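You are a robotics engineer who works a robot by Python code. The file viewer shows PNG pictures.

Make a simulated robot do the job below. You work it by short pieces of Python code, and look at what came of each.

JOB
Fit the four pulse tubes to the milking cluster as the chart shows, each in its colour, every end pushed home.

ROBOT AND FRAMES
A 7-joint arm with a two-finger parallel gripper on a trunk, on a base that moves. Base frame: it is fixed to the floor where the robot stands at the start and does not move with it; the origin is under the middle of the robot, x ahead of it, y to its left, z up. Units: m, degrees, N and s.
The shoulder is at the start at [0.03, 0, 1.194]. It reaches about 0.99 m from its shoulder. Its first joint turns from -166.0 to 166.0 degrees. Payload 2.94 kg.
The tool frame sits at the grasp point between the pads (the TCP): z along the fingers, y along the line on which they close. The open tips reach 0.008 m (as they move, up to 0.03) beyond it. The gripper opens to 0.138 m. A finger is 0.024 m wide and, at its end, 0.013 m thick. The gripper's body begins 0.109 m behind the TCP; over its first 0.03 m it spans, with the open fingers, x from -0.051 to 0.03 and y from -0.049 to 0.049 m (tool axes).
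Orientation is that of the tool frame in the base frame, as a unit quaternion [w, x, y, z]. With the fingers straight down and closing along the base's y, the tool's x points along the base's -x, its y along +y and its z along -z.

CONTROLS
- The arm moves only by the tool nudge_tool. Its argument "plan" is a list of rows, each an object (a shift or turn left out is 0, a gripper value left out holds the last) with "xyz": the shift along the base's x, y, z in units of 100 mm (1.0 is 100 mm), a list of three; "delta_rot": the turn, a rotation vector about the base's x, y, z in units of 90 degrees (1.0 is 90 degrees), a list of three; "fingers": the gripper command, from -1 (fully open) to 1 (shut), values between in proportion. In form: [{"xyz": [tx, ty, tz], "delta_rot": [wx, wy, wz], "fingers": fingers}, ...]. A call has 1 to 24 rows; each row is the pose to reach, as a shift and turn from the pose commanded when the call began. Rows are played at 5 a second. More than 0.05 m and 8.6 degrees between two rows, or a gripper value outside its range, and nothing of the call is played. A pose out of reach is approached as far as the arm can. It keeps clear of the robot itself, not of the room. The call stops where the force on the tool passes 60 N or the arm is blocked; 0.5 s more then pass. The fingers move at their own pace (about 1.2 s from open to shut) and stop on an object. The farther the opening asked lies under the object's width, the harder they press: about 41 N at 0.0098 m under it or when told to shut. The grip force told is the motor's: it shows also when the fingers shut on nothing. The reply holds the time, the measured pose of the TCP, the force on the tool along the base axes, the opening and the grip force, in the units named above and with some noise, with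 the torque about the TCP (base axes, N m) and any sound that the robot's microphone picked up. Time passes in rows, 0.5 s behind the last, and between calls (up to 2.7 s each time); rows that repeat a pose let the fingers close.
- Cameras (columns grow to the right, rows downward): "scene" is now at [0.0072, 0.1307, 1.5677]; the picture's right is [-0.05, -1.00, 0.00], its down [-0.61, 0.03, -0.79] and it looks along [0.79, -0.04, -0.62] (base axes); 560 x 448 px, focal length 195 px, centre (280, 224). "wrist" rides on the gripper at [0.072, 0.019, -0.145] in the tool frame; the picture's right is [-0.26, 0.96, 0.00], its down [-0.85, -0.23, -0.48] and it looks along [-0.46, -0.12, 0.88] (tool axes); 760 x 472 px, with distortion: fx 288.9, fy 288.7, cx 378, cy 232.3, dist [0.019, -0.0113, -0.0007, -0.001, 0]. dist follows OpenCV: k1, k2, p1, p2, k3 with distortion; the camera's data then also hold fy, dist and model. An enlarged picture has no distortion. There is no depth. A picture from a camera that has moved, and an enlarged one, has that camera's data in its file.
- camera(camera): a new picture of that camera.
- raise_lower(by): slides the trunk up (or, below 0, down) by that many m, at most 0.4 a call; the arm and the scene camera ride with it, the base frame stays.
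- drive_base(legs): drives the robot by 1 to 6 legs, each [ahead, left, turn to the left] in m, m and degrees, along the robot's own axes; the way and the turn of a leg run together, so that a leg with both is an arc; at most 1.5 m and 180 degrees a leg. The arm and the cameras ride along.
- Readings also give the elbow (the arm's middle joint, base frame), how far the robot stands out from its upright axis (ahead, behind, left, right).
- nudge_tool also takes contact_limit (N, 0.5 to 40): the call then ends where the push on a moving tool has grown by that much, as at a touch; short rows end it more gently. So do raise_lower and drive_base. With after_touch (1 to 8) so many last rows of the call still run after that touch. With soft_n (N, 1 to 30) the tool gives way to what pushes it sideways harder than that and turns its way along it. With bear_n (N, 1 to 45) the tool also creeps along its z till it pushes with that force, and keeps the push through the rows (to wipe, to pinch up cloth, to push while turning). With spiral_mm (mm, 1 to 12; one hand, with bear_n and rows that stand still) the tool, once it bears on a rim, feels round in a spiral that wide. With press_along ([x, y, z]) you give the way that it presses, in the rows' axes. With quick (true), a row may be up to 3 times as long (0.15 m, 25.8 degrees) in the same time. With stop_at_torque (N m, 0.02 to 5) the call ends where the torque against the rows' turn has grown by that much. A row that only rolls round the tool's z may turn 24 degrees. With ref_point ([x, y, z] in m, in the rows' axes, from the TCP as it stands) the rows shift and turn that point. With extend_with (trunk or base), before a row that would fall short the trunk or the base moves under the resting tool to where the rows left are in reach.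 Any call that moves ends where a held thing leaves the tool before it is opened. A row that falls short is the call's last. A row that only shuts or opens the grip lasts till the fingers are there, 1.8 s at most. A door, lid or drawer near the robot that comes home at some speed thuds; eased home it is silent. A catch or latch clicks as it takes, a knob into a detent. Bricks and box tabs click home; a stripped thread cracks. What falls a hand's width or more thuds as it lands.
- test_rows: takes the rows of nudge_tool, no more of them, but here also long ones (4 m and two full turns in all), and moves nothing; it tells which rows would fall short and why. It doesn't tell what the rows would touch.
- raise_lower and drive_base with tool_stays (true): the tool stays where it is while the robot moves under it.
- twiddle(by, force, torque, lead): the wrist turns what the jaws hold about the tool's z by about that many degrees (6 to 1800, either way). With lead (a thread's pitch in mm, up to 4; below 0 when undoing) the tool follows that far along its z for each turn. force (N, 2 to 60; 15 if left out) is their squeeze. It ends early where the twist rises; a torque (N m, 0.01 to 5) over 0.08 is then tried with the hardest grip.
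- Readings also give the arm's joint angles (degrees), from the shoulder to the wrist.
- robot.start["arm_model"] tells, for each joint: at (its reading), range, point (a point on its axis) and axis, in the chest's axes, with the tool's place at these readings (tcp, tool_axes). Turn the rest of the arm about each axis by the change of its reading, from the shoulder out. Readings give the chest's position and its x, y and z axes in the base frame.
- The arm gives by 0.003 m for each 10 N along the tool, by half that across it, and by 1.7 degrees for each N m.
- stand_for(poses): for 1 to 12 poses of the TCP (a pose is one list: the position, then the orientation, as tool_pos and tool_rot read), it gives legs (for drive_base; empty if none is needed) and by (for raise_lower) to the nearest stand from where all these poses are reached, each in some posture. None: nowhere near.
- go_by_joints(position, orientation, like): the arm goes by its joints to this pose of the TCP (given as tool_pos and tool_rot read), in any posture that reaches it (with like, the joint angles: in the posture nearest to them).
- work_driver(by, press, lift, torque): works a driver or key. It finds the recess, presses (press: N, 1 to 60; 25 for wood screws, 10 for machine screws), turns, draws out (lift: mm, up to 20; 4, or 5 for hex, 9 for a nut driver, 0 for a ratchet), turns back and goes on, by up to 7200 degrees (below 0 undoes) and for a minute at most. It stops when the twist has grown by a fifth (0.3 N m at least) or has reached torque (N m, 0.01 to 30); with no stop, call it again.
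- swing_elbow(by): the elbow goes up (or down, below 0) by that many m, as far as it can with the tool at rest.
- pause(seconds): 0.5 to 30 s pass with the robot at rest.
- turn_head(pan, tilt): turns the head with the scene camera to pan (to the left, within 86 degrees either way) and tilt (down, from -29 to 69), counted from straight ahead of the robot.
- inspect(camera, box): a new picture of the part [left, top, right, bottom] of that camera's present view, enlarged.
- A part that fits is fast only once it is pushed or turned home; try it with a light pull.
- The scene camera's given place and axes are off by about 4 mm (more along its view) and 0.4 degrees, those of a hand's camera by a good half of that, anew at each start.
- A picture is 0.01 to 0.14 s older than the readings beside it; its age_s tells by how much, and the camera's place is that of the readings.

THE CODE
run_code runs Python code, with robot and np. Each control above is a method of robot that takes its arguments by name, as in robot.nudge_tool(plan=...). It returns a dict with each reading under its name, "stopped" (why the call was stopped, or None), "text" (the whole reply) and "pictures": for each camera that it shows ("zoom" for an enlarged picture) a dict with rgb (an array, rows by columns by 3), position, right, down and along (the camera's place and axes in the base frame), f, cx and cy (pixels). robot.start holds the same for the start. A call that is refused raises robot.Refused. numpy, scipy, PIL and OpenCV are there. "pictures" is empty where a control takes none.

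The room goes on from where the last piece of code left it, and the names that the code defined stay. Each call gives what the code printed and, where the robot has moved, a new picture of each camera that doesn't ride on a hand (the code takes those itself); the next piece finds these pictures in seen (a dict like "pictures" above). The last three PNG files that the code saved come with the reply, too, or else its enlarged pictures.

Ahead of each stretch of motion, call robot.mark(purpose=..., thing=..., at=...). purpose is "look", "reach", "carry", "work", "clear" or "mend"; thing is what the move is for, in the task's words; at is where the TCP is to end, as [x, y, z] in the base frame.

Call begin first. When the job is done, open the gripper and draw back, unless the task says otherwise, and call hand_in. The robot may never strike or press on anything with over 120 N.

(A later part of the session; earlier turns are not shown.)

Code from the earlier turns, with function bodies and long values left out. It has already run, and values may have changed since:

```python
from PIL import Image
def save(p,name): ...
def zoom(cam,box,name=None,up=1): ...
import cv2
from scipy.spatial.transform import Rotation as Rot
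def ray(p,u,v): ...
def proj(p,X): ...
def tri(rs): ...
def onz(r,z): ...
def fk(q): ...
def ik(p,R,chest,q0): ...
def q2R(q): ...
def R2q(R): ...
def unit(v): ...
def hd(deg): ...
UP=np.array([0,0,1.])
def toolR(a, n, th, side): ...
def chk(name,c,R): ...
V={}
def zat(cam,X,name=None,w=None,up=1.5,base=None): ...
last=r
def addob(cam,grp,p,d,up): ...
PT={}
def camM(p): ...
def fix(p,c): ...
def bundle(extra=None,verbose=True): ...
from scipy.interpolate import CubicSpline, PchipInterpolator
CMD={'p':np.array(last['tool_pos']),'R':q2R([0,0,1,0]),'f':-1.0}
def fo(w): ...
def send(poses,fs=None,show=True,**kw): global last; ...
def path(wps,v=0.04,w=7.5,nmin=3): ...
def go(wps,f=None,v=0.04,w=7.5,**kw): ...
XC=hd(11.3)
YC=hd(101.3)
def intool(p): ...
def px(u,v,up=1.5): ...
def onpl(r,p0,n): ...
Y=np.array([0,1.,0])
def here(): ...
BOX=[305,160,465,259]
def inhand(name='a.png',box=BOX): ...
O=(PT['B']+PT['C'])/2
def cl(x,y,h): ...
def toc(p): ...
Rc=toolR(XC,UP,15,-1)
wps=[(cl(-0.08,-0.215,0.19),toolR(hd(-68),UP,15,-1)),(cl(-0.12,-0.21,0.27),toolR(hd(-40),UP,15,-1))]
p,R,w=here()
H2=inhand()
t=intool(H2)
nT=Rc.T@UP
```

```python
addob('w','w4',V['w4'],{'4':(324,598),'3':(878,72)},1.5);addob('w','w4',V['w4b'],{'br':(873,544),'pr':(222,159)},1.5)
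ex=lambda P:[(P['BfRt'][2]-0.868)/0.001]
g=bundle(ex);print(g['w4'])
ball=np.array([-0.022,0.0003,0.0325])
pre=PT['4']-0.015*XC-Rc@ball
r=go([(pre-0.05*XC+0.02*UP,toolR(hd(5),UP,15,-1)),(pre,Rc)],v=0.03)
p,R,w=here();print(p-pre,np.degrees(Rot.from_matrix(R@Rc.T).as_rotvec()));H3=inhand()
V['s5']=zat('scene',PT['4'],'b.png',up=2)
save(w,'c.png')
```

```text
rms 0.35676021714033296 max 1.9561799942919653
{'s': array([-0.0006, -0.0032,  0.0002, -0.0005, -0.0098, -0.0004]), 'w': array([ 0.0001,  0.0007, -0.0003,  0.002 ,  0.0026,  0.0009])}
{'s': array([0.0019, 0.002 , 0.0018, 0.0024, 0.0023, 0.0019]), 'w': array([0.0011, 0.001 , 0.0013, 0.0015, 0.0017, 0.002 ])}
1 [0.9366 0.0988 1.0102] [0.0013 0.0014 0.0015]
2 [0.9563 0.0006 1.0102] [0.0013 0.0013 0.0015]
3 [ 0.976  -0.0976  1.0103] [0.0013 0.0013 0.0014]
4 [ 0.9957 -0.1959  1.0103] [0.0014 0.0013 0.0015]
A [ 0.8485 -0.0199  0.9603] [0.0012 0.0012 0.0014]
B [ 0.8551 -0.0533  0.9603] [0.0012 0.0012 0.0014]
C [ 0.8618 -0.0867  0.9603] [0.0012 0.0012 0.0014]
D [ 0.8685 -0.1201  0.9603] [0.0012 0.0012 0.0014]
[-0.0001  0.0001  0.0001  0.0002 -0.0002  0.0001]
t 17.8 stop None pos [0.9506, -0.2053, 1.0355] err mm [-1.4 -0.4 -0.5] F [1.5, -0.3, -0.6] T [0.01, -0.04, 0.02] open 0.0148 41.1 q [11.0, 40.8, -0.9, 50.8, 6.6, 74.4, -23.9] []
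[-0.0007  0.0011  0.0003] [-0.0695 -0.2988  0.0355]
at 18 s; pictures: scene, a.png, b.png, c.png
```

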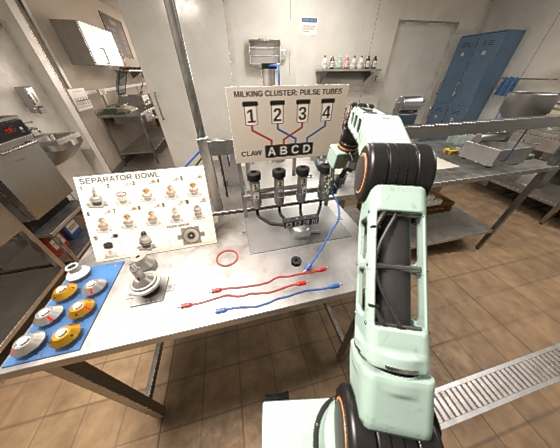

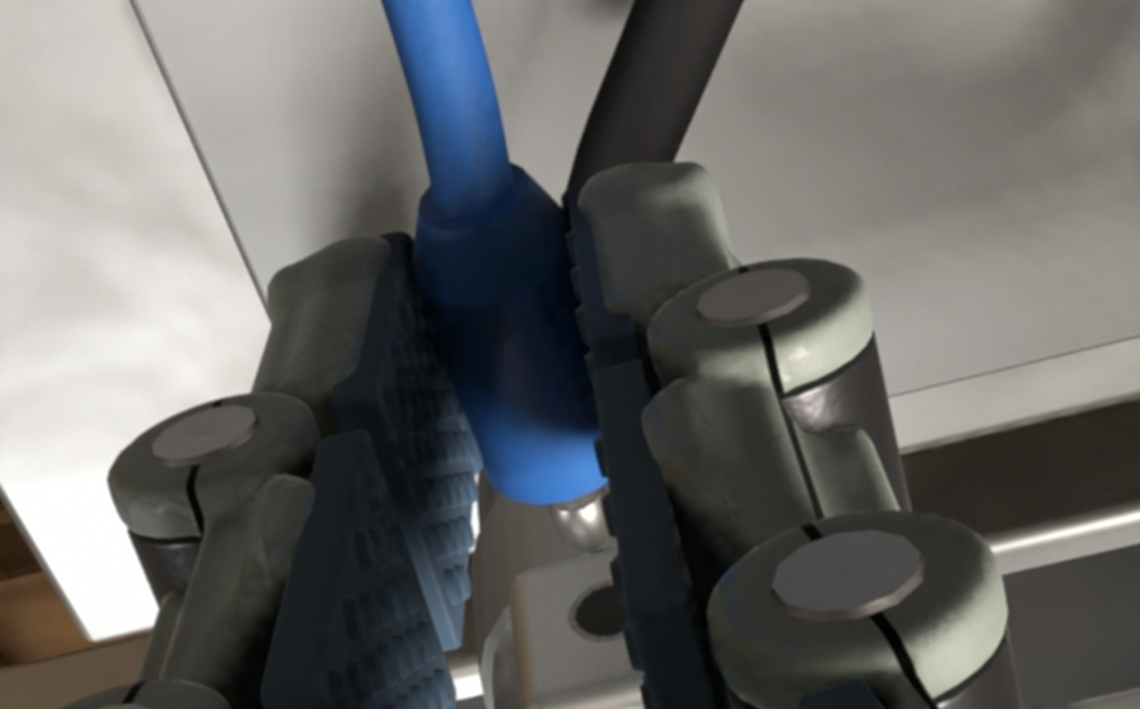

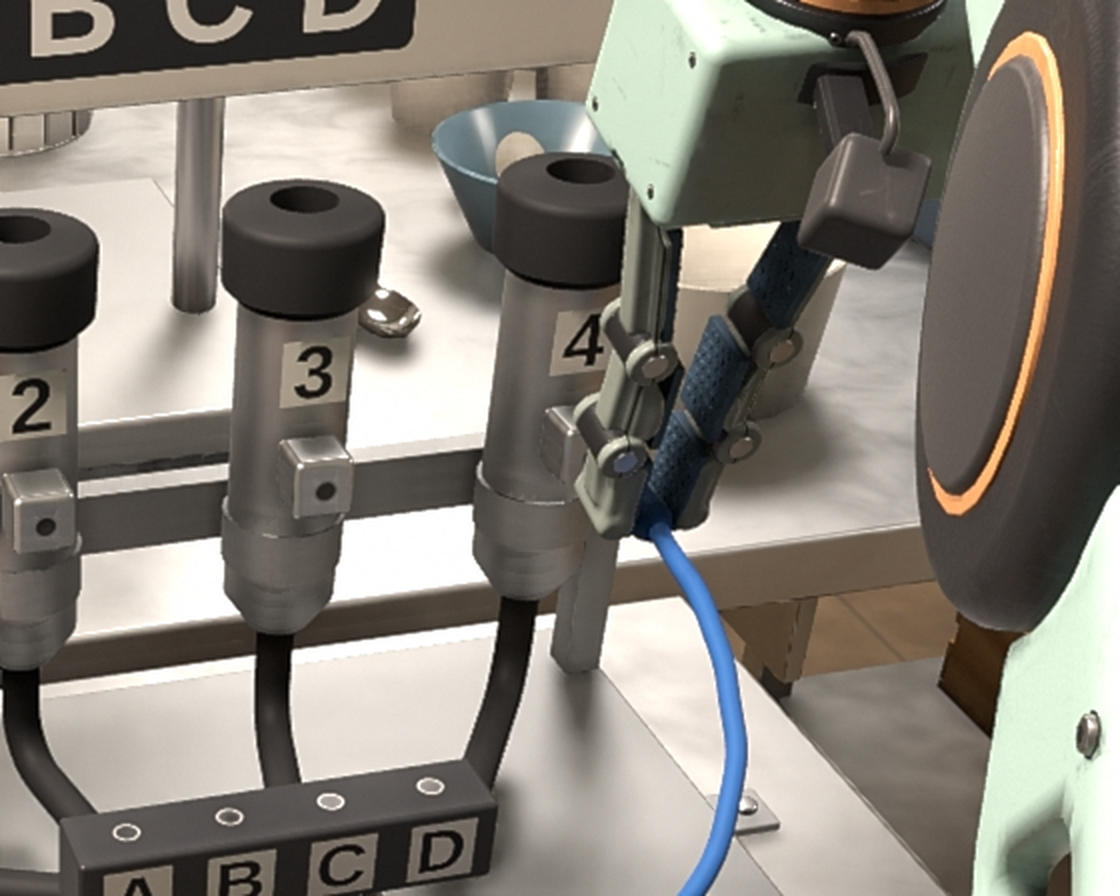

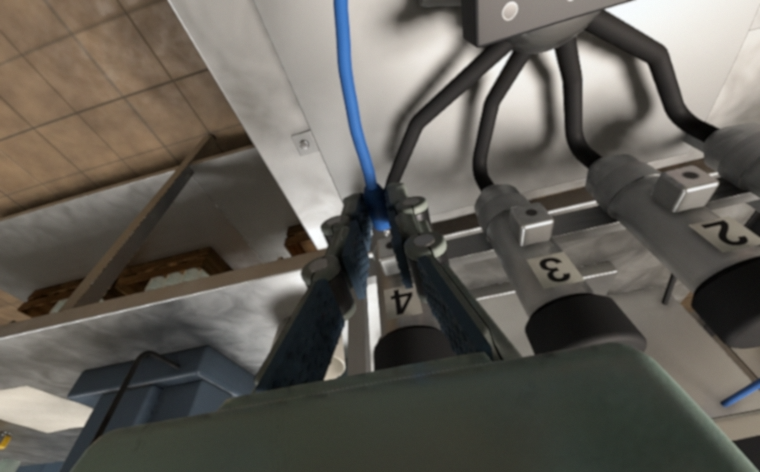

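```python
def findhole(cam,name,base=None,show=None):
    # dark disc of a port, sub-pixel centre, in an enlarged picture
    z=zat(cam,PT[name],None,base=base);u,v=proj(fix(z,cam[0]),PT[name])
    g=cv2.GaussianBlur(z['rgb'].astype(np.float32).mean(2),(0,0),1)
    u0,v0=int(round(u)),int(round(v));rad=z['f']*0.0035/((PT[name]-z['position'])@z['along'])
    m=np.zeros((g.shape[0]+2,g.shape[1]+2),np.uint8)
    cv2.floodFill(g,m,(u0,v0),0,16,16,4|cv2.FLOODFILL_FIXED_RANGE|cv2.FLOODFILL_MASK_ONLY|(1<<8))
    ys,xs=np.nonzero(m[1:-1,1:-1]);c=(xs.mean(),ys.mean())
    print(name,'pred',np.round([u,v],1),'found',np.round(c,1),'area ratio %.2f'%(len(xs)/np.pi/rad**2))
    im=z['rgb'].copy();cv2.drawMarker(im,(int(round(c[0])),int(round(c[1]))),(0,255,0),cv2.MARKER_CROSS,8)
    crop=cv2.getRectSubPix(im,(160,160),c)
    return z,c,crop
res={n:findhole('wrist',n,w) for n in '32D'}
Image.fromarray(np.hstack([x[2] for x in res.values()])).resize((960,320)).save('a.png')
```

```text
3 pred [377.1 237.5] found [380.7 231.3] area ratio 0.72
2 pred [356.8 238.3] found [359.8 231.6] area ratio 0.78
D pred [371.4  76.1] found [372.3  78.1] area ratio 0.75
at 18 s; pictures: a.png
```

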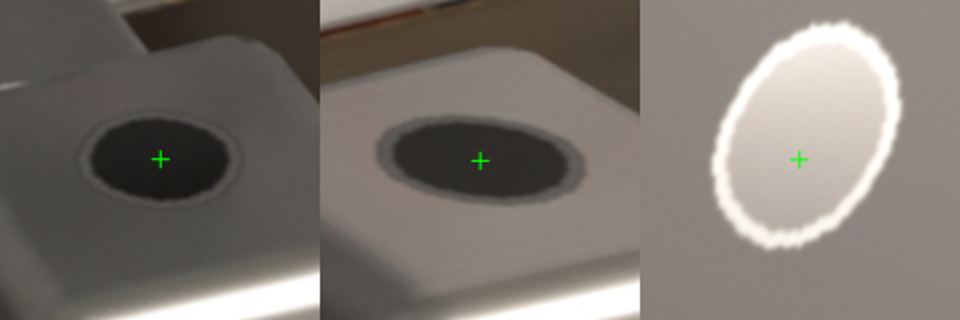

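```python
for n in '32': addob('w','w5',res[n][0],{n:res[n][1]},1)
addob('w','w5',res['D'][0],{'D':(372.3+3.5,78.1-12)},1)
addob('w','w5',H3,{'4':(610,610)},1.5)
g=bundle(ex);print(g['w5'])
def offs(H,ballpx,holepx,name,axis,n_t,d_t):
    p,R,_=here();t=intool(H)
    b=onpl(ray(t,*px(*ballpx)),d_t*n_t,n_t)
    h=onpl(ray(t,*px(*holepx)),R.T@(PT[name]-p),R.T@axis)
    d=R@(h-b);d2=PT[name]-(p+R@b)
    print('ball',b,'hole-ball by picture',np.round([d@XC*1e3,d@YC*1e3,d[2]*1e3],1),'by fit',np.round([d2@XC*1e3,d2@YC*1e3,d2[2]*1e3],1));return d
d=offs(H3,(586,522),(610,610),'4',XC,nT,-0.0257)
```

```text
rms 0.3519569039198497 max 1.9637196521139075
{'s': array([-0.0003, -0.0031,  0.0004, -0.0007, -0.0098, -0.0002]), 'w': array([-0.0004,  0.0008, -0.0002,  0.0024,  0.0029,  0.0011])}
{'s': array([0.0017, 0.002 , 0.0016, 0.0022, 0.002 , 0.0017]), 'w': array([0.0007, 0.0009, 0.001 , 0.0013, 0.0012, 0.0017])}
1 [0.9364 0.0985 1.0101] [0.0009 0.0009 0.0013]
2 [0.956  0.0004 1.0101] [0.0008 0.0009 0.0013]
3 [ 0.9756 -0.0977  1.0102] [0.0008 0.0008 0.0013]
4 [ 0.9952 -0.196   1.0102] [0.0009 0.0009 0.0013]
A [ 0.8482 -0.0201  0.9603] [0.0008 0.0008 0.0013]
B [ 0.8548 -0.0535  0.9603] [0.0008 0.0008 0.0013]
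C [ 0.8614 -0.0868  0.9603] [0.0007 0.0008 0.0013]
D [ 0.8681 -0.1202  0.9603] [0.0007 0.0008 0.0013]
[-0.0001  0.0003 -0.0001 -0.0001  0.      0.0003]
ball [-0.0231 -0.0001  0.0328] hole-ball by picture [13.7 -0.6 -0.9] by fit [13.7 -0.8 -0.5]
at 18 s; pictures: none, as the robot has not moved
```

```python
p0=CMD['p']-0.0007*YC-0.0008*UP
face=p0+0.0137*XC   # TCP when the ball centre is in the face plane
robot.mark(purpose='work',thing='blue pulse tube end into cup 4',at=list(map(float,face+0.0095*XC)))
ps=[(face+s*0.001*XC,Rc) for s in [-12,-9,-6.5]+list(np.arange(-5,13,1.25))]
pa=here()[0]
r=send(ps,contact_limit=6,show=2)
p,R,w=here();print('depth of ball',(p-pa)@XC*1e3-13.7);H4=inhand()
```

```text
time: 21.3
tool_pos: [0.9671, -0.2025, 1.036]
tool_rot: [0.131, -0.096, 0.987, 0.012]
wrist_force: [0.2, -0.8, 2.4]
ft_torque: [-0.01, -0.07, -0.03]
opening: 0.0148
gripper_force: 41.0
joint angles: [10.4, 45.4, -1.0, 42.8, 6.4, 77.8, -22.8]
elbow: [0.5532, -0.1474, 1.2561]
joints allow a turn about the tool's z of: [200.0, -160.0]
trunk travel left (down, up): [-0.244, 0.209]
robot x, y, heading: [0.2462, -0.1016, 0.2]
stands out: [0.74, 0.283, 0.283, 0.283]
chest position: [0.2491, -0.0987, 1.0248]
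chest axes: [[1.0, 0.0, 0.0002], [0.0, 1.0, 0.0], [-0.0002, 0.0, 1.0]]
head pan, tilt: [-2.8, 38.0]
stopped in row 14: the force on the tool changed by as much as was asked; the commanded pose now lies on the row's line, as far along as the tool got
depth of ball 5.116973409828592
at 21 s; pictures: scene, a.png
```

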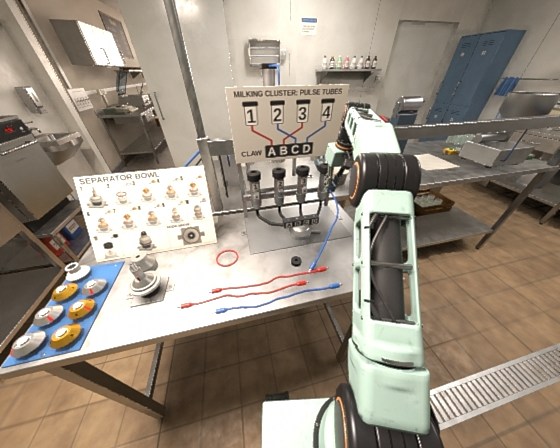

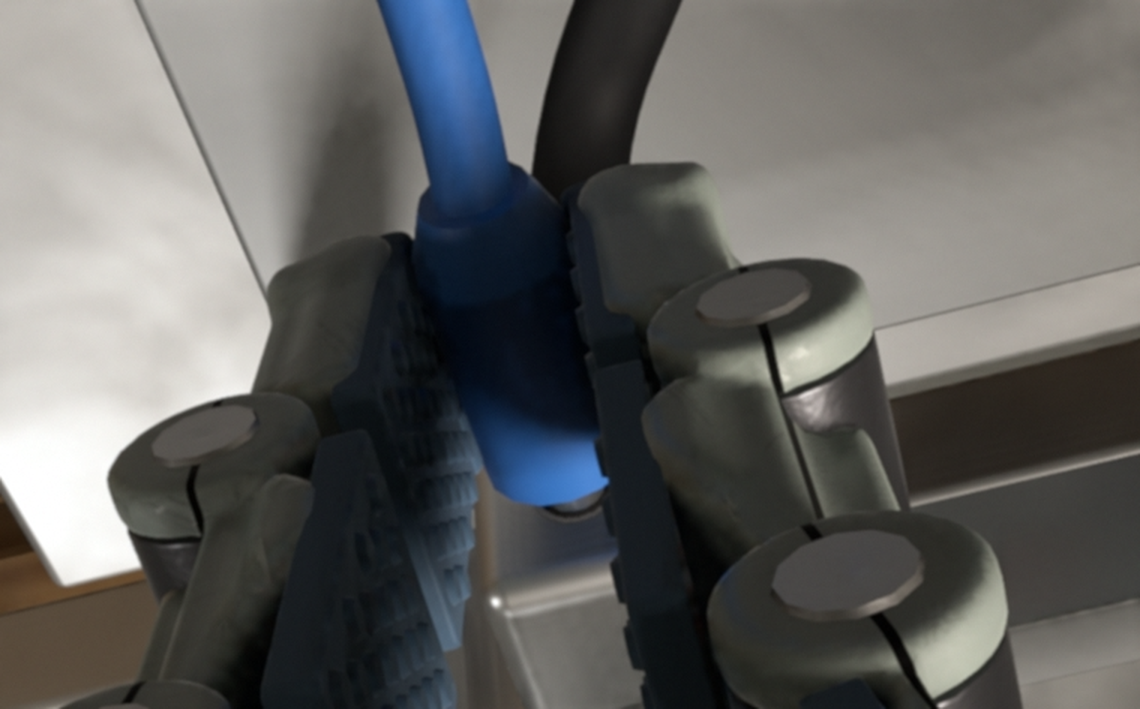

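```python
CMD['p']=face+0.0051*XC;CMD['R']=Rc
face=face+0.0005*UP
ps=[(face+s*0.001*XC,Rc) for s in np.arange(6,16,1.0)]
r=send(ps,contact_limit=28,show=2)
p,R,w=here();print('depth of ball',(p-pa)@XC*1e3-13.7);H4=inhand()
```

```text
time: 23.7
tool_pos: [0.9725, -0.2025, 1.0353]
tool_rot: [0.123, -0.097, 0.988, 0.012]
wrist_force: [-10.1, -0.7, 0.5]
ft_torque: [-0.06, 0.23, -0.02]
opening: 0.0148
gripper_force: 41.1
joint angles: [10.1, 48.9, -1.1, 36.2, 6.1, 81.8, -22.1]
elbow: [0.5674, -0.1471, 1.2348]
joints allow a turn about the tool's z of: [200.0, -160.0]
trunk travel left (down, up): [-0.244, 0.209]
robot x, y, heading: [0.2461, -0.1016, 0.2]
stands out: [0.746, 0.283, 0.283, 0.283]
chest position: [0.2494, -0.0982, 1.0234]
chest axes: [[1.0, 0.0, 0.0011], [0.0, 1.0, 0.0001], [-0.0011, -0.0001, 1.0]]
head pan, tilt: [-2.8, 38.0]
heard: snap
depth of ball 9.470940157176518
at 24 s; pictures: scene, a.png
```

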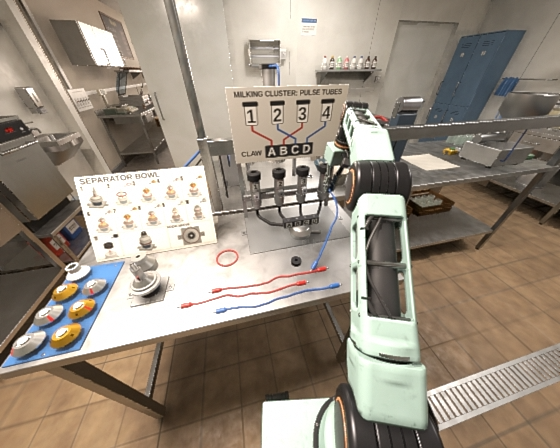

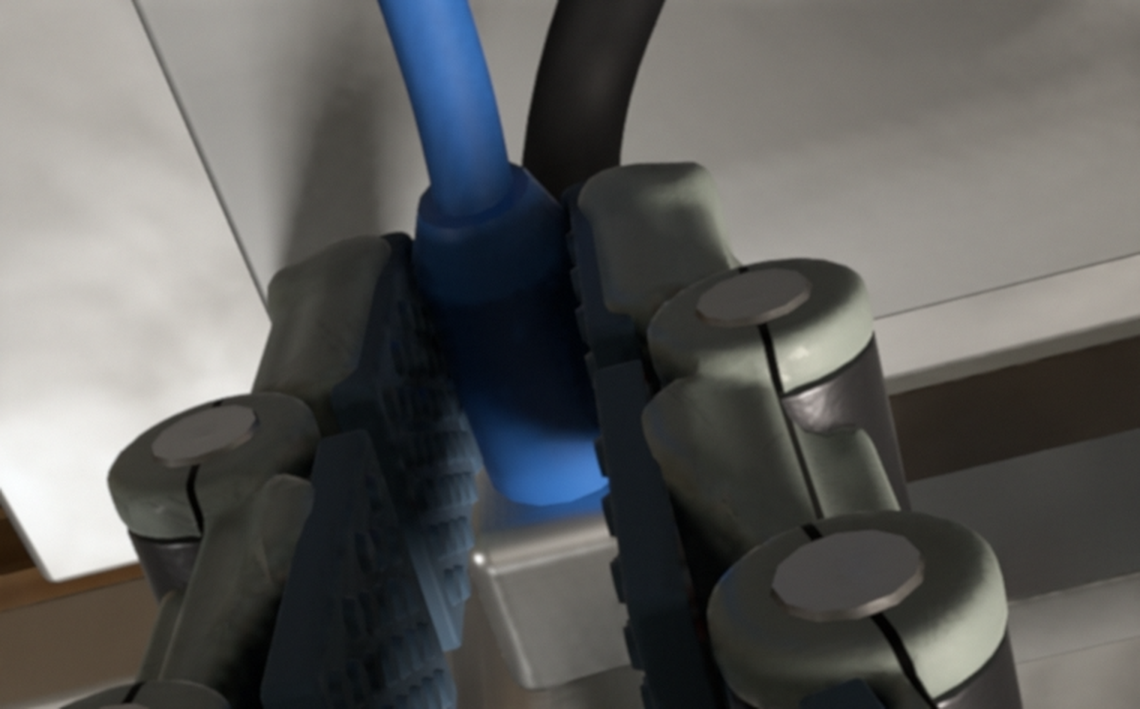

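```python
def brief(r): print('   ',[l for l in r['text'].split('\n') if l.startswith(('heard','stopped'))])
r=send([(face+s*0.001*XC,Rc) for s in (12,9.5,8,7.5,7.5)],contact_limit=None) if False else send([(face+s*0.001*XC,Rc) for s in (12,9.5,8,7.5)]);brief(r)
p,R,w=here();print('depth of ball',(p-pa)@XC*1e3-13.7);H4=inhand()
V['s6']=zoom('scene',[270,205,363,280],'b.png',2)
```

```text
t 24.5 stop None pos [0.9733, -0.2018, 1.0351] err mm [ 0.4 -0.3 -0.6] F [3.9, -0.5, 0.4] T [-0.04, -0.09, -0.04] open 0.0148 40.8 q [10.2, 46.5, -1.0, 40.7, 6.3, 78.6, -22.4] []
    []
depth of ball 8.646123480057742
at 25 s; pictures: scene, a.png, b.png
```

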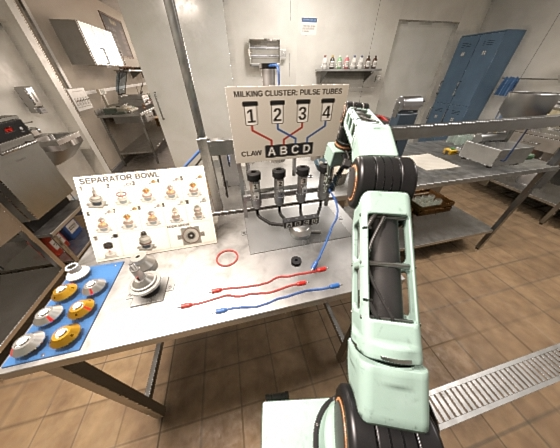

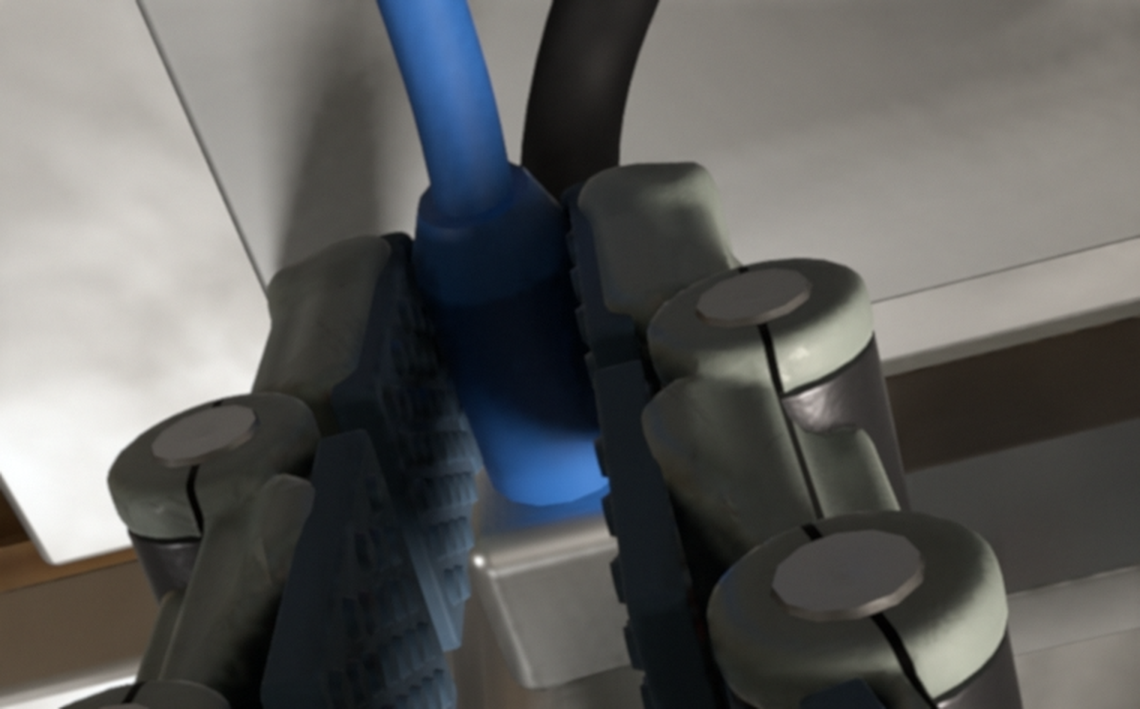

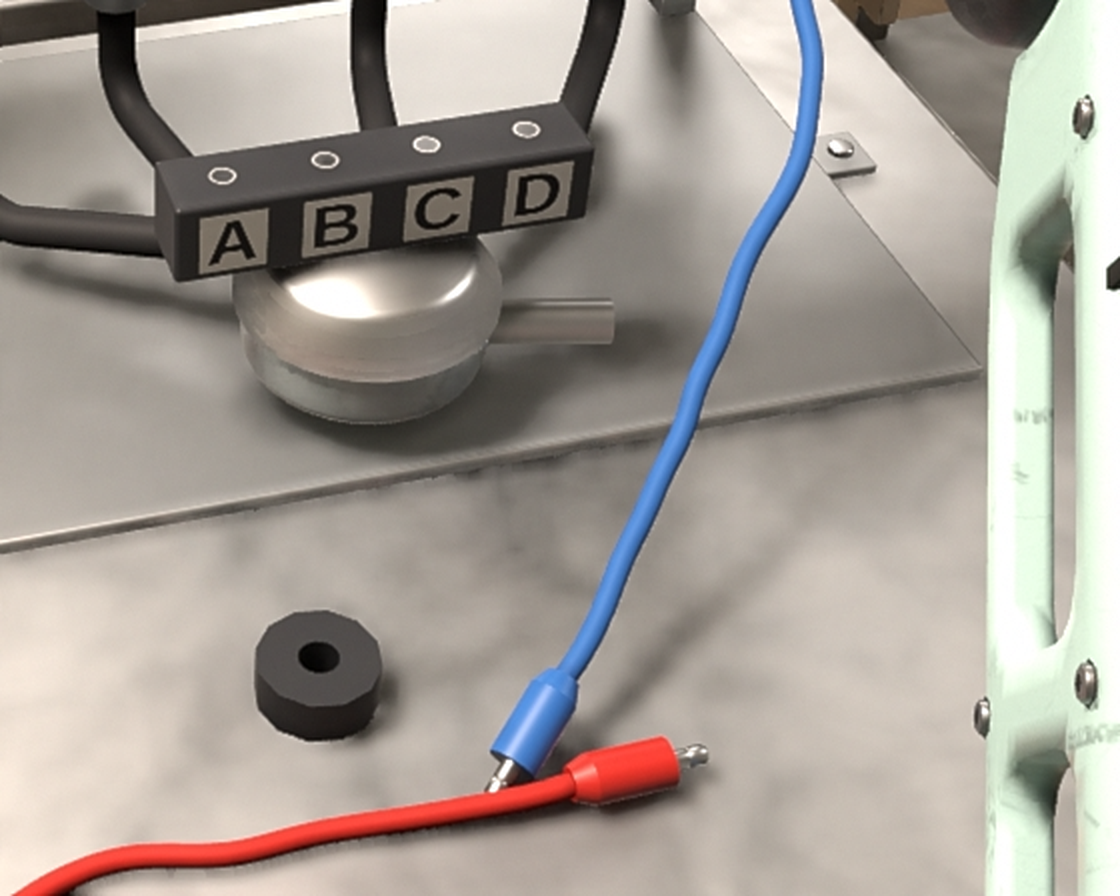

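```python
q=fix(V['s6'],'s')
ballp=onz(ray(q,*px(495,790,2)),0.8635)
o,d=ray(q,*px(564,680,2))
ts=np.linspace(0.5,0.9,4001);pts=o+ts[:,None]*d;e=np.abs(np.linalg.norm(pts-ballp,axis=1)-0.0405)
i=np.argmin(np.where(pts[:,2]>0.865,e,9));rear=pts[i];a=unit(ballp-rear)
print('ball',ballp,toc(ballp),'rear',rear,toc(rear),'heading',np.degrees(np.arctan2(a[1],a[0]))-11.3,'dip',np.degrees(np.arcsin(-a[2])))
for uv in ((568,782),(676,760)): print('red',toc(onz(ray(q,*px(*uv,2)),0.868)))
from scipy.optimize import minimize
N=16;Ls=0.32/N
def rodfk(x,p0,R0):
    D=Rot.from_rotvec(x.reshape(-1,3)).as_matrix();R=R0;P=[p0];Rs=[R0]
    for i in range(N+1):
        R=R@D[i];Rs.append(R);P.append(P[-1]+R[:,0]*(Ls if i<N else 0.03))
    return np.array(P),np.array(Rs)
def Jl(v):
    t=np.linalg.norm(v)+1e-9;K=np.array([[0,-v[2],v[1]],[v[2],0,-v[0]],[-v[1],v[0],0]])
    return np.eye(3)+(1-np.cos(t))/t**2*K+(t-np.sin(t))/t**3*K@K
def rod(x,p0,R0,pe=None,Re=None,G=200,gj=0.8):
    kk=np.tile([gj,1,1],(N+1,1))/Ls;kk[0]*=2;kk[-1]*=2
    m=np.r_[Ls/2,np.full(N-1,Ls),Ls/2+0.06,0.06]*G
    def E(x):
        P,Rs=rodfk(x,p0,R0);v=x.reshape(-1,3)
        e=0.5*(kk*v*v).sum()+m@P[:,2];F=np.zeros_like(P);F[:,2]=m
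        pen=np.minimum(P[:,2]-0.006,0);e+=1e5*(pen**2).sum();F[:,2]+=2e5*pen;T=np.zeros(3)
        if pe is not None:
            dd=P[-1]-pe;e+=1e5*dd@dd;F[-1]+=2e5*dd
            rv=Rot.from_matrix(Rs[-1]@Re.T).as_rotvec();e+=300*rv@rv;T=600*rv
        Fs=np.cumsum(F[::-1],0)[::-1];Ms=np.cumsum(np.cross(P,F)[::-1],0)[::-1]
        g=kk*v
        for i in range(N+1): g[i]+=Jl(v[i]).T@Rs[i].T@(Ms[i+1]-np.cross(P[i],Fs[i+1])+T)
        return e,g.ravel()
    s=minimize(E,x,jac=True,method='BFGS',options=dict(maxiter=250,gtol=1e-2));return s.x,s.fun
def fr(a,n): return np.c_[a,np.cross(n,a),n]
for G in (100,200,300,500):
    x,_=rod(np.zeros(3*N+3),np.array([0,0,0.5]),fr(hd(180),UP),G=G);P,Rs=rodfk(x,np.array([0,0,0.5]),fr(hd(180),UP));print(G,P[-1]-P[0],Rs[-1][:,0])
```

```text
ball [ 0.68   -0.0876  0.8635] [-0.1786  0.0179  0.0035] rear [ 0.7104 -0.1121  0.8742] [-0.1536 -0.012   0.0142] heading 129.8839701884735 dip 15.35613163934102
red [-0.1842 -0.0015  0.008 ]
red [-0.1844 -0.0345  0.008 ]
100 [-0.2678  0.     -0.2081] [-0.6291  0.     -0.7773]
200 [-0.197   0.     -0.2664] [-0.3446  0.     -0.9387]
300 [-0.1572 -0.     -0.2882] [-0.2066 -0.     -0.9784]
500 [-0.1157 -0.     -0.3062] [-0.0898 -0.     -0.996 ]
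at 25 s; pictures: none, as the robot has not moved
```

```python
import time
cupy=dict(zip('1234',(0.15,0.05,-0.05,-0.15)));cly=dict(zip('ABCD',(0.051,0.017,-0.017,-0.051)))
def simA(cup,port,tail,h0,h1,G=140):
    p0=np.array([0.08,cupy[cup],0.15]);R0=fr(hd(180),UP)
    a=np.cos(.26)*hd(h0)-np.sin(.26)*UP;n=np.sin(.26)*hd(h0)+np.cos(.26)*UP
    x,_=rod(np.random.RandomState(0).randn(3*N+3)*0.01,p0,R0,G=G);x,_=rod(x,p0,R0,np.array(tail),fr(a,n),G)
    cp=PchipInterpolator([0,.4,.8,1],[tail,[-0.12,(tail[1]+cly[port])/2,0.13],[-0.01,cly[port],0.14],[0,cly[port],0.10]])
    for s in np.linspace(0.15,1,7):
        h=h0+(h1-h0)*min(1,s/.8);dp=.26+(np.pi/2-.26)*min(1,s/.8)
        x,e=rod(x,p0,R0,cp(s),fr(np.cos(dp)*hd(h)-np.sin(dp)*UP,np.sin(dp)*hd(h)+np.cos(dp)*UP),G)
    return rodfk(x,p0,R0)[0],e,np.degrees(x.reshape(-1,3)[:,0].sum())
def draw(items,name):
    im=np.full((600,1200,3),255,np.uint8);S=1400
    top=lambda p:(int(300-p[1]*S),int(220-p[0]*S));side=lambda p:(int(950+p[0]*S),int(560-p[2]*S))
    for f in (top,side):
        for k,y in cly.items(): cv2.circle(im,f((0,y,0.1)),8,(0,0,0),1)
        for k,y in cupy.items(): cv2.line(im,f((0.08,y,0.15)),f((0.11,y,0.15)),(0,0,0),8)
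    cols=[(255,0,0),(0,160,0),(0,0,255),(200,0,200),(0,170,170),(150,150,0)]
    for i,(lab,P) in enumerate(items):
        for f in (top,side): cv2.polylines(im,[np.array([f(p) for p in P])],False,cols[i%6],3)
        cv2.putText(im,lab,(10,470+22*i),0,0.6,cols[i%6],2)
    Image.fromarray(im).save(name)
t0=time.time()
it=[]
for h in (90,135,180):
    P,e,tw=simA('4','D',[-0.172,0.011,0.008],130,h);it.append(('4D h%d E%.0f tw%.0f'%(h,e,tw),P))
draw(it,'a.png');print(time.time()-t0);it=[]
for h in (90,160,200,240,270):
    P,e,tw=simA('2','C',[-0.22,0.04,0.008],180,h);it.append(('2C h%d E%.0f tw%.0f'%(h,e,tw),P))
draw(it,'b.png');print(time.time()-t0)
```

```text
1.9925744533538818
5.584402561187744
at 25 s; pictures: a.png, b.png
```

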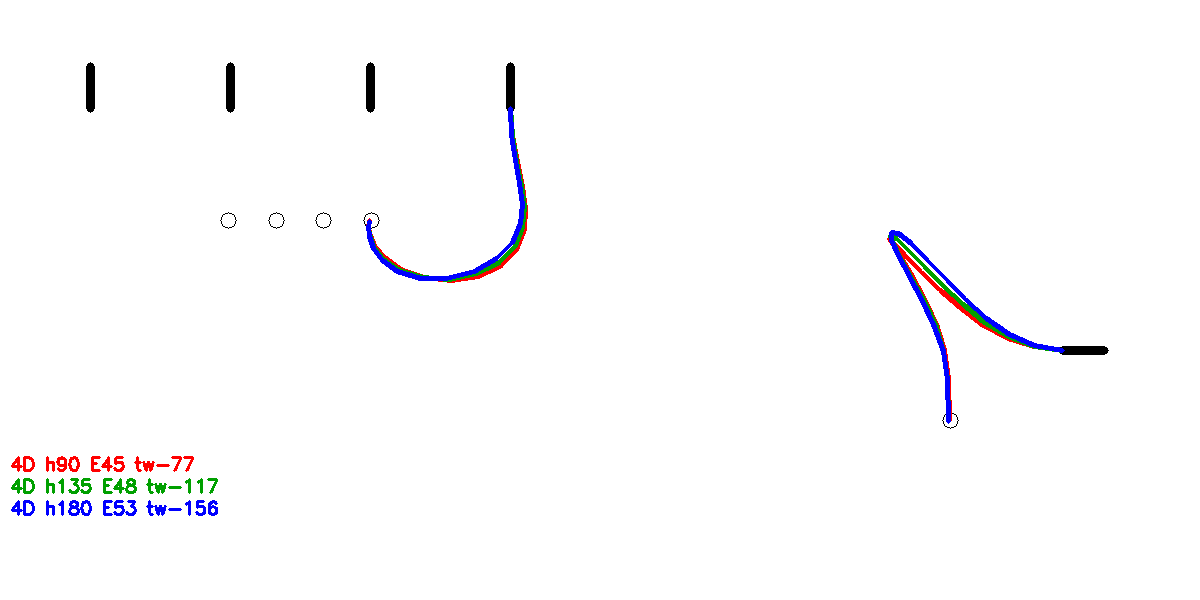

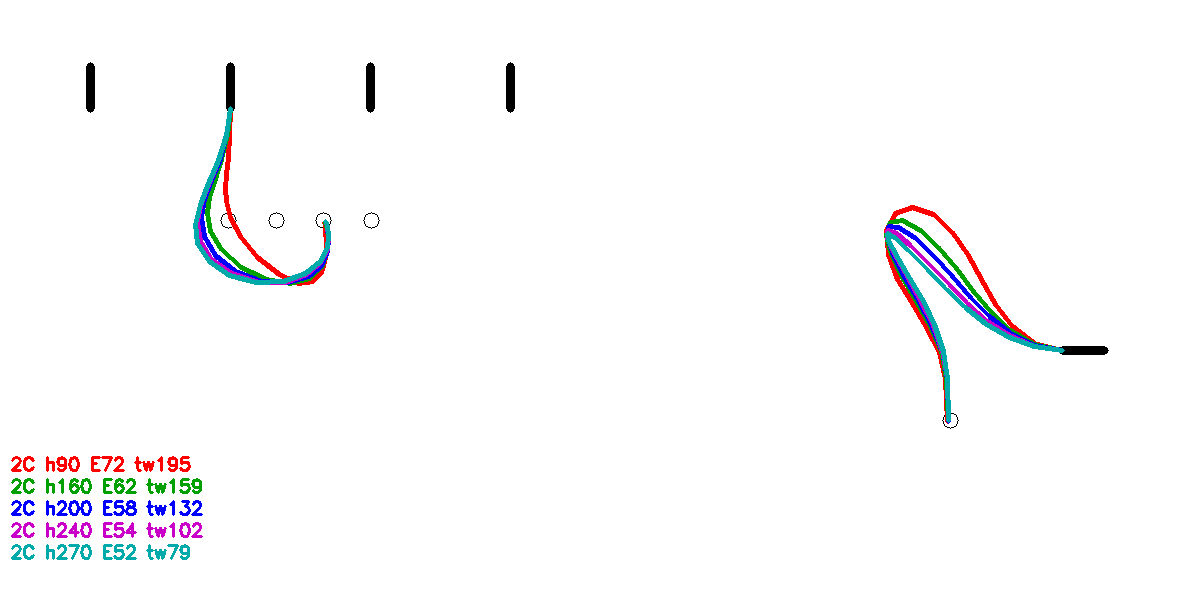

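```python
def perp(a): return unit(UP-(UP@a)*a)
def grasp_pose(sh,a,th,side,gap=0.0025,over=0.006,n=None):
    # sh: shoulder centre; the pad's rear corner passes the plug axis by 'over', its front corner stays 'gap' behind the shoulder
    n=perp(a) if n is None else n
    R=toolR(a,n,th,side);t=np.radians(th)
    T=sh-(gap+0.012*np.cos(t))*a+(0.012*np.sin(t)-over)*n
    return T-0.03*R[:,2],R
robot.mark(purpose='clear',thing='blue pulse tube end at cup 4',at=list(map(float,face-0.01*XC+0.04*UP)))
home=face+0.009*XC
r=send([(home,Rc),(home,Rc)],fo(0.028))
sh=ballp-0.0095*a+0.001*UP
pg,Rg=grasp_pose(sh,a,35,1)
robot.mark(purpose='reach',thing='free end of the blue pulse tube',at=list(map(float,pg)))
pre=pg-0.05*Rg[:,2]
r=go([(home-0.015*XC+0.04*UP,Rc),(cl(-0.10,-0.05,0.19),toolR(hd(155),UP,8,1)),(pre,Rg)])
p,R,w=here();print(p-pre)
G1=zat('wrist',sh,'a.png',w=160)
G2=zat('scene',sh+0.02*UP,'b.png',up=2)
zat('scene',PT['4'],'c.png',up=1)
```

```text
t 25.1 stop None pos [0.9721, -0.2013, 1.0364] err mm [-2.3 -0.1  0.7] F [-0.5, 0.0, -0.5] T [0.01, 0.0, 0.02] open 0.0277 0.0 q [10.2, 46.3, -1.0, 41.2, 6.3, 78.4, -22.4] []
t 28.0 stop None pos [0.7139, -0.1188, 0.9464] err mm [-3.3 -1.3 -0.1] F [-1.0, -0.4, 0.6] T [0.06, -0.03, -0.03] open 0.0277 0.0 q [2.4, 25.8, -8.5, 92.1, 13.1, 80.4, 23.8] []
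[-0.0015 -0.0001 -0.0006]
at 28 s; pictures: scene, a.png, b.png, c.png
```

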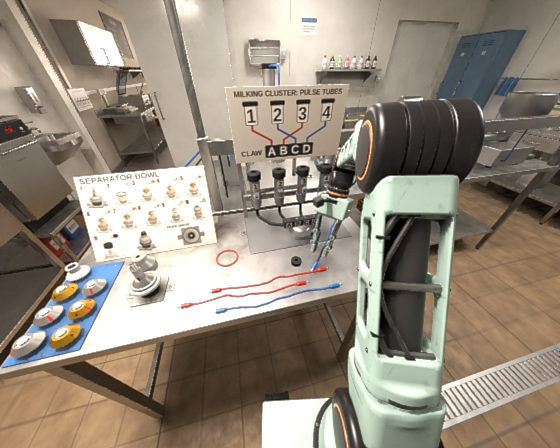

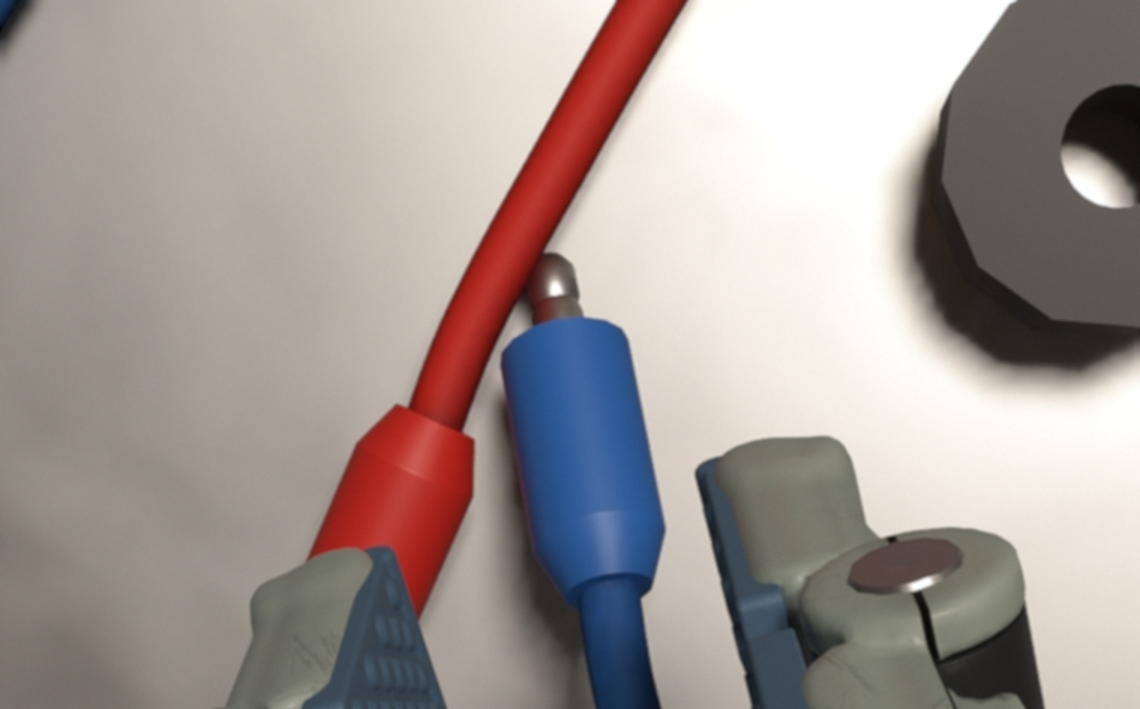

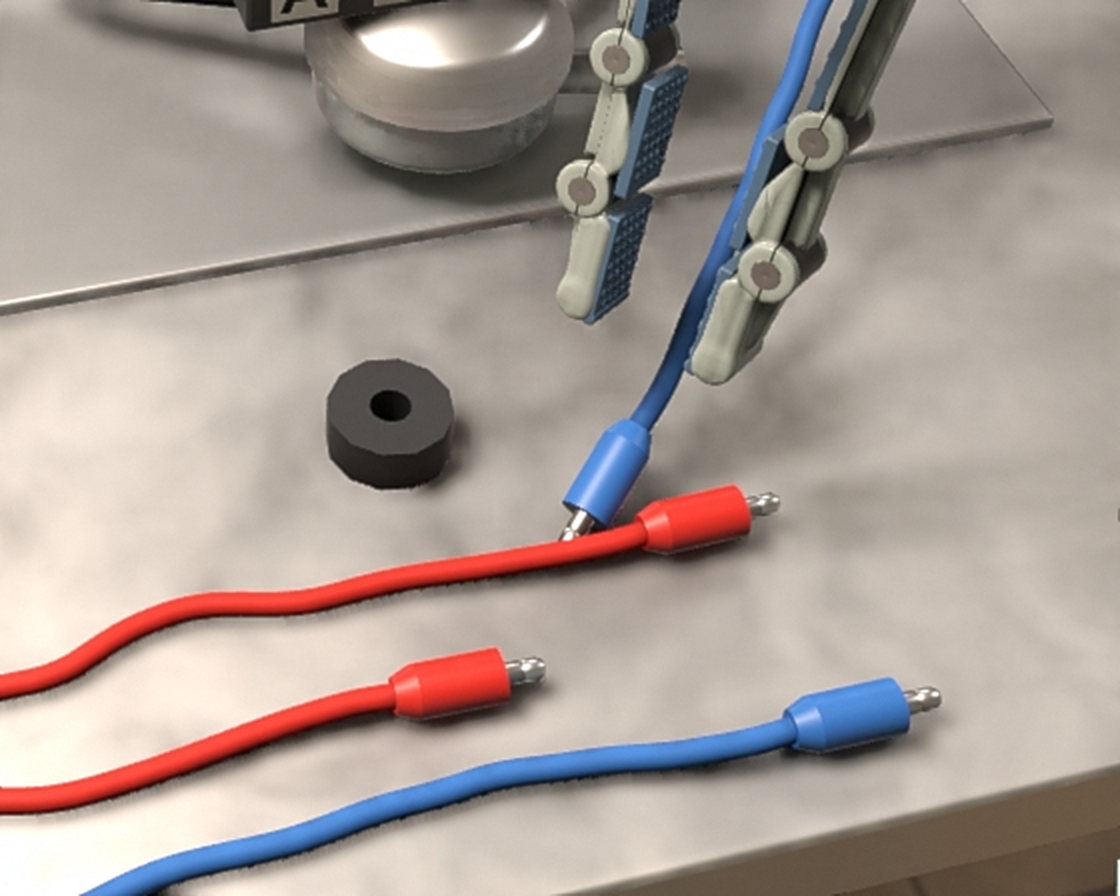

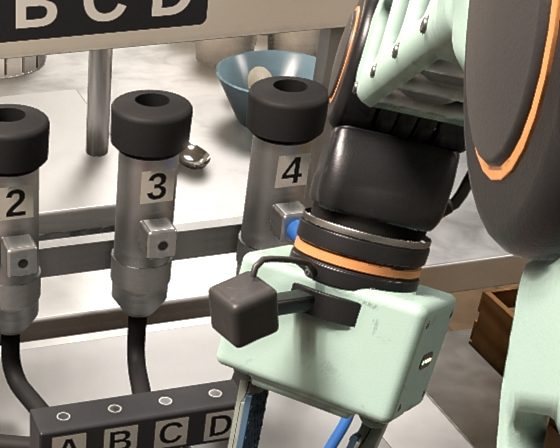

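```python
def two(gw,uw,gs,us,upw=1.5,ups=2):
    r1=ray(fix(gw,'w'),*px(*uw,upw));r2=ray(fix(gs,'s'),*px(*us,ups));X,e=tri([r1,r2])
    return r1[0]+((X-r1[0])@r1[1])*r1[1],e[0]*2
PROF=[(0.012,0.001),(0.0095,0.003),(0.0001,0.0028),(0,0.0075),(-0.0235,0.0075),(-0.031,0.0047)]
def overlay(pic,cam,plugs,name,up):
    q=fix(pic,cam) if cam in 'ws' else intool(pic);im=cv2.resize(pic['rgb'],None,fx=up,fy=up,interpolation=cv2.INTER_CUBIC)
    for sh,a in plugs:
        u=unit(np.cross(a,[.3,.2,.9]));v=np.cross(a,u)
        for s,rad in PROF:
            c=np.array([(proj(q,sh+s*a+rad*(np.cos(t)*u+np.sin(t)*v))+.5)*up-.5 for t in np.linspace(0,2*np.pi,30)])
            cv2.polylines(im,[np.round(c*8).astype(np.int32)],True,(0,255,0),1,cv2.LINE_AA,3)
    Image.fromarray(im).save(name)
bl,e1=two(G1,(552,280),G2,(570,535));re,e2=two(G1,(610,588),G2,(635,430))
print(bl,re,e1,e2,np.linalg.norm(bl-re))
a=unit(bl-re);print('heading',np.degrees(np.arctan2(a[1],a[0])),'dip',np.degrees(np.arcsin(-a[2])))
rr,e=two(G1,(431,420),G2,(643,532));print(rr,e)
rs=onz(ray(fix(G2,'s'),*px(743,508,2)),rr[2]);ra=unit(rs-onz(ray(fix(G2,'s'),*px(643,532,2)),rr[2]));rs=rr+0.031*ra
sh=bl-0.0095*a
overlay(G1,'w',[(sh,a),(rs,ra)],'a.png',1.5);overlay(G2,'s',[(sh,a),(rs,ra)],'b.png',2)
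def fingerpts(p,R,op,s):
    g=np.array([[x,s*(op/2+y),z] for x in np.linspace(-.012,.012,9) for y in np.linspace(0,.0125,6) for z in (0.03,0.025,0.02)])
    return p+g@R.T
def dplug(P,sh,a):
    s=(P-sh)@a;rad=np.linalg.norm(P-sh-s[:,None]*a,axis=1)
    return rad-np.interp(s,[-.06,-.0311,-.031,-.0235,0,1e-4,.012,.013],[.0035,.0035,.0047,.0075,.0075,.003,.003,0])
for th in (30,35,45):
  for ph in (0,10,15,20):
    n=Rot.from_rotvec(a*np.radians(ph)).apply(perp(a))
    pg,Rg=grasp_pose(sh,a,th,1,n=n);F=np.r_[fingerpts(pg,Rg,.02,1),fingerpts(pg,Rg,.02,-1)]
    print(th,ph,'red %.1f table %.1f'%(dplug(F,rs,ra).min()*1e3,(F[:,2].min()-0.8605)*1e3))
```

```text
[ 0.6802 -0.0876  0.8651] [ 0.707  -0.1106  0.8777] 0.0009510574835709698 0.00034571056579600287 0.03751221018650852
heading 139.33990838748372 dip 19.655353210380575
[ 0.6785 -0.1085  0.8671] 0.00042566994090357976
30 0 red -1.9 table 10.0
30 10 red 1.3 table 6.4
30 15 red 3.0 table 4.7
30 20 red 4.6 table 3.1
35 0 red -1.8 table 9.6
35 10 red 1.1 table 6.0
35 15 red 2.6 table 4.3
35 20 red 4.1 table 2.7
45 0 red -2.4 table 8.7
45 10 red -0.3 table 5.1
45 15 red 1.1 table 3.4
45 20 red 2.8 table 1.8
at 28 s; pictures: a.png, b.png
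```

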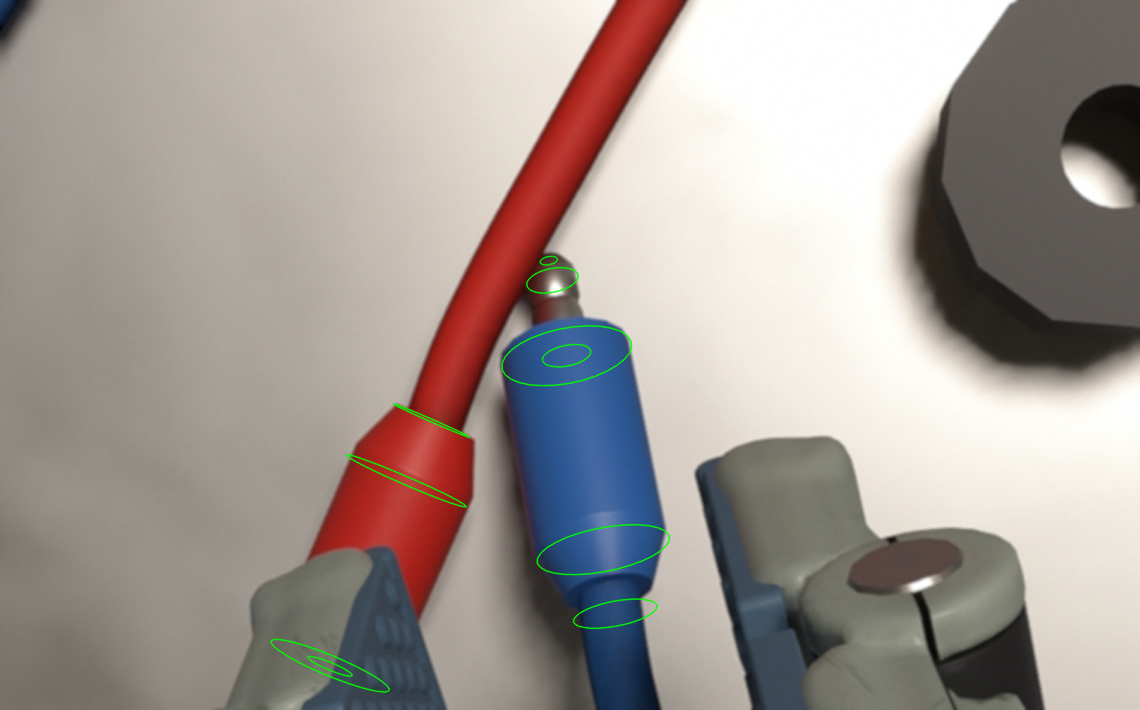

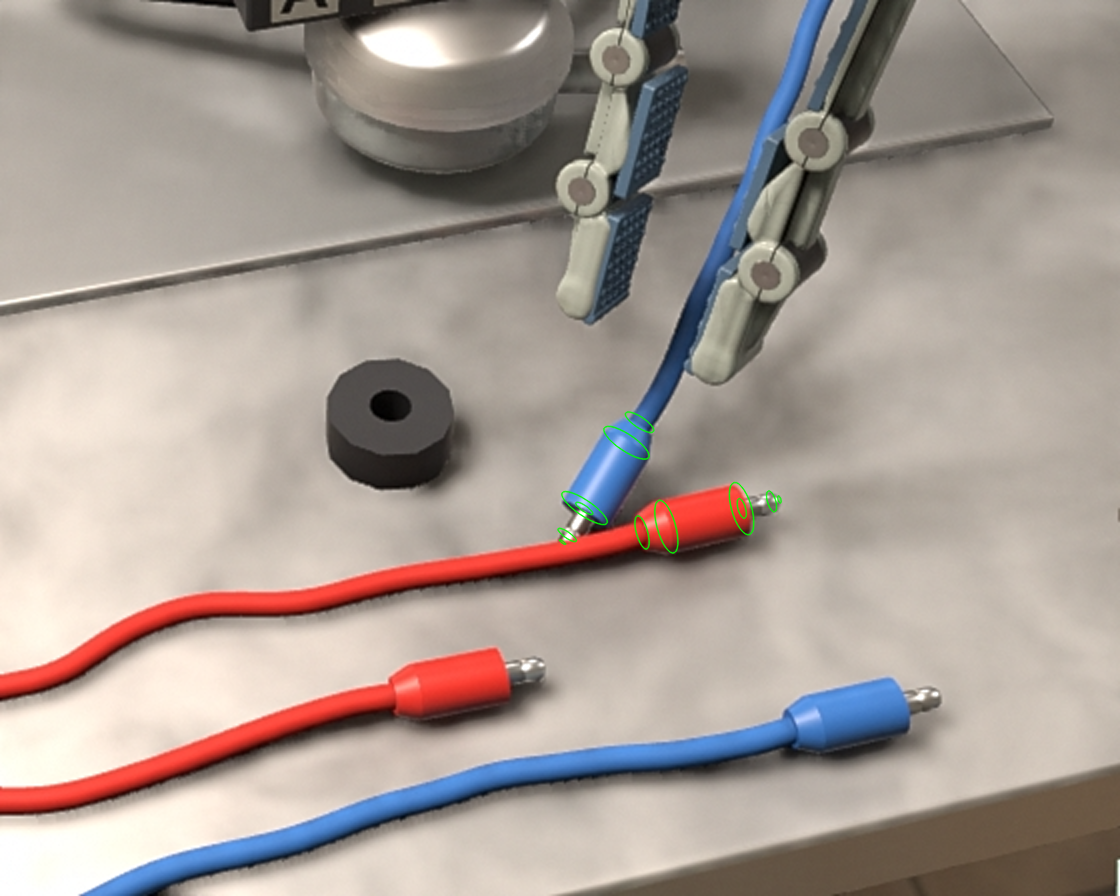

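```python
PROF=[(0.0115,0.001),(0.0085,0.003),(0.0001,0.0028),(0,0.0075),(-0.023,0.0075),(-0.030,0.0047)]
sh=bl-0.0083*a
n=Rot.from_rotvec(a*np.radians(16)).apply(perp(a))
pg,Rg=grasp_pose(sh,a,35,1,gap=0.002,over=0.007,n=n)
def sync(k=0.6):
    p,R,_=here();e=(0.75*p+0.25*np.array(last['tool_pos']))-CMD['p'];CMD['p']=CMD['p']+k*e;return e
print(sync(0.85))
r=go([(pg-0.018*Rg[:,2],Rg),(pg,Rg)],fo(0.022),v=0.012,w=5,contact_limit=4)
p,R,w=here();print(p-pg)
H=inhand();G2=zat('scene',sh+0.02*UP,'b.png',up=2)
```

```text
[-0.002  -0.0004 -0.0005]
t 30.6 stop None pos [0.703, -0.0997, 0.8991] err mm [-2.2  0.5 -0.7] F [-0.6, 0.9, -0.2] T [0.02, -0.02, 0.01] open 0.0216 0.0 q [-7.5, 30.4, -10.8, 93.5, 5.0, 77.5, 43.2] []
[-0.0002  0.0006 -0.0002]
at 31 s; pictures: scene, a.png, b.png
```

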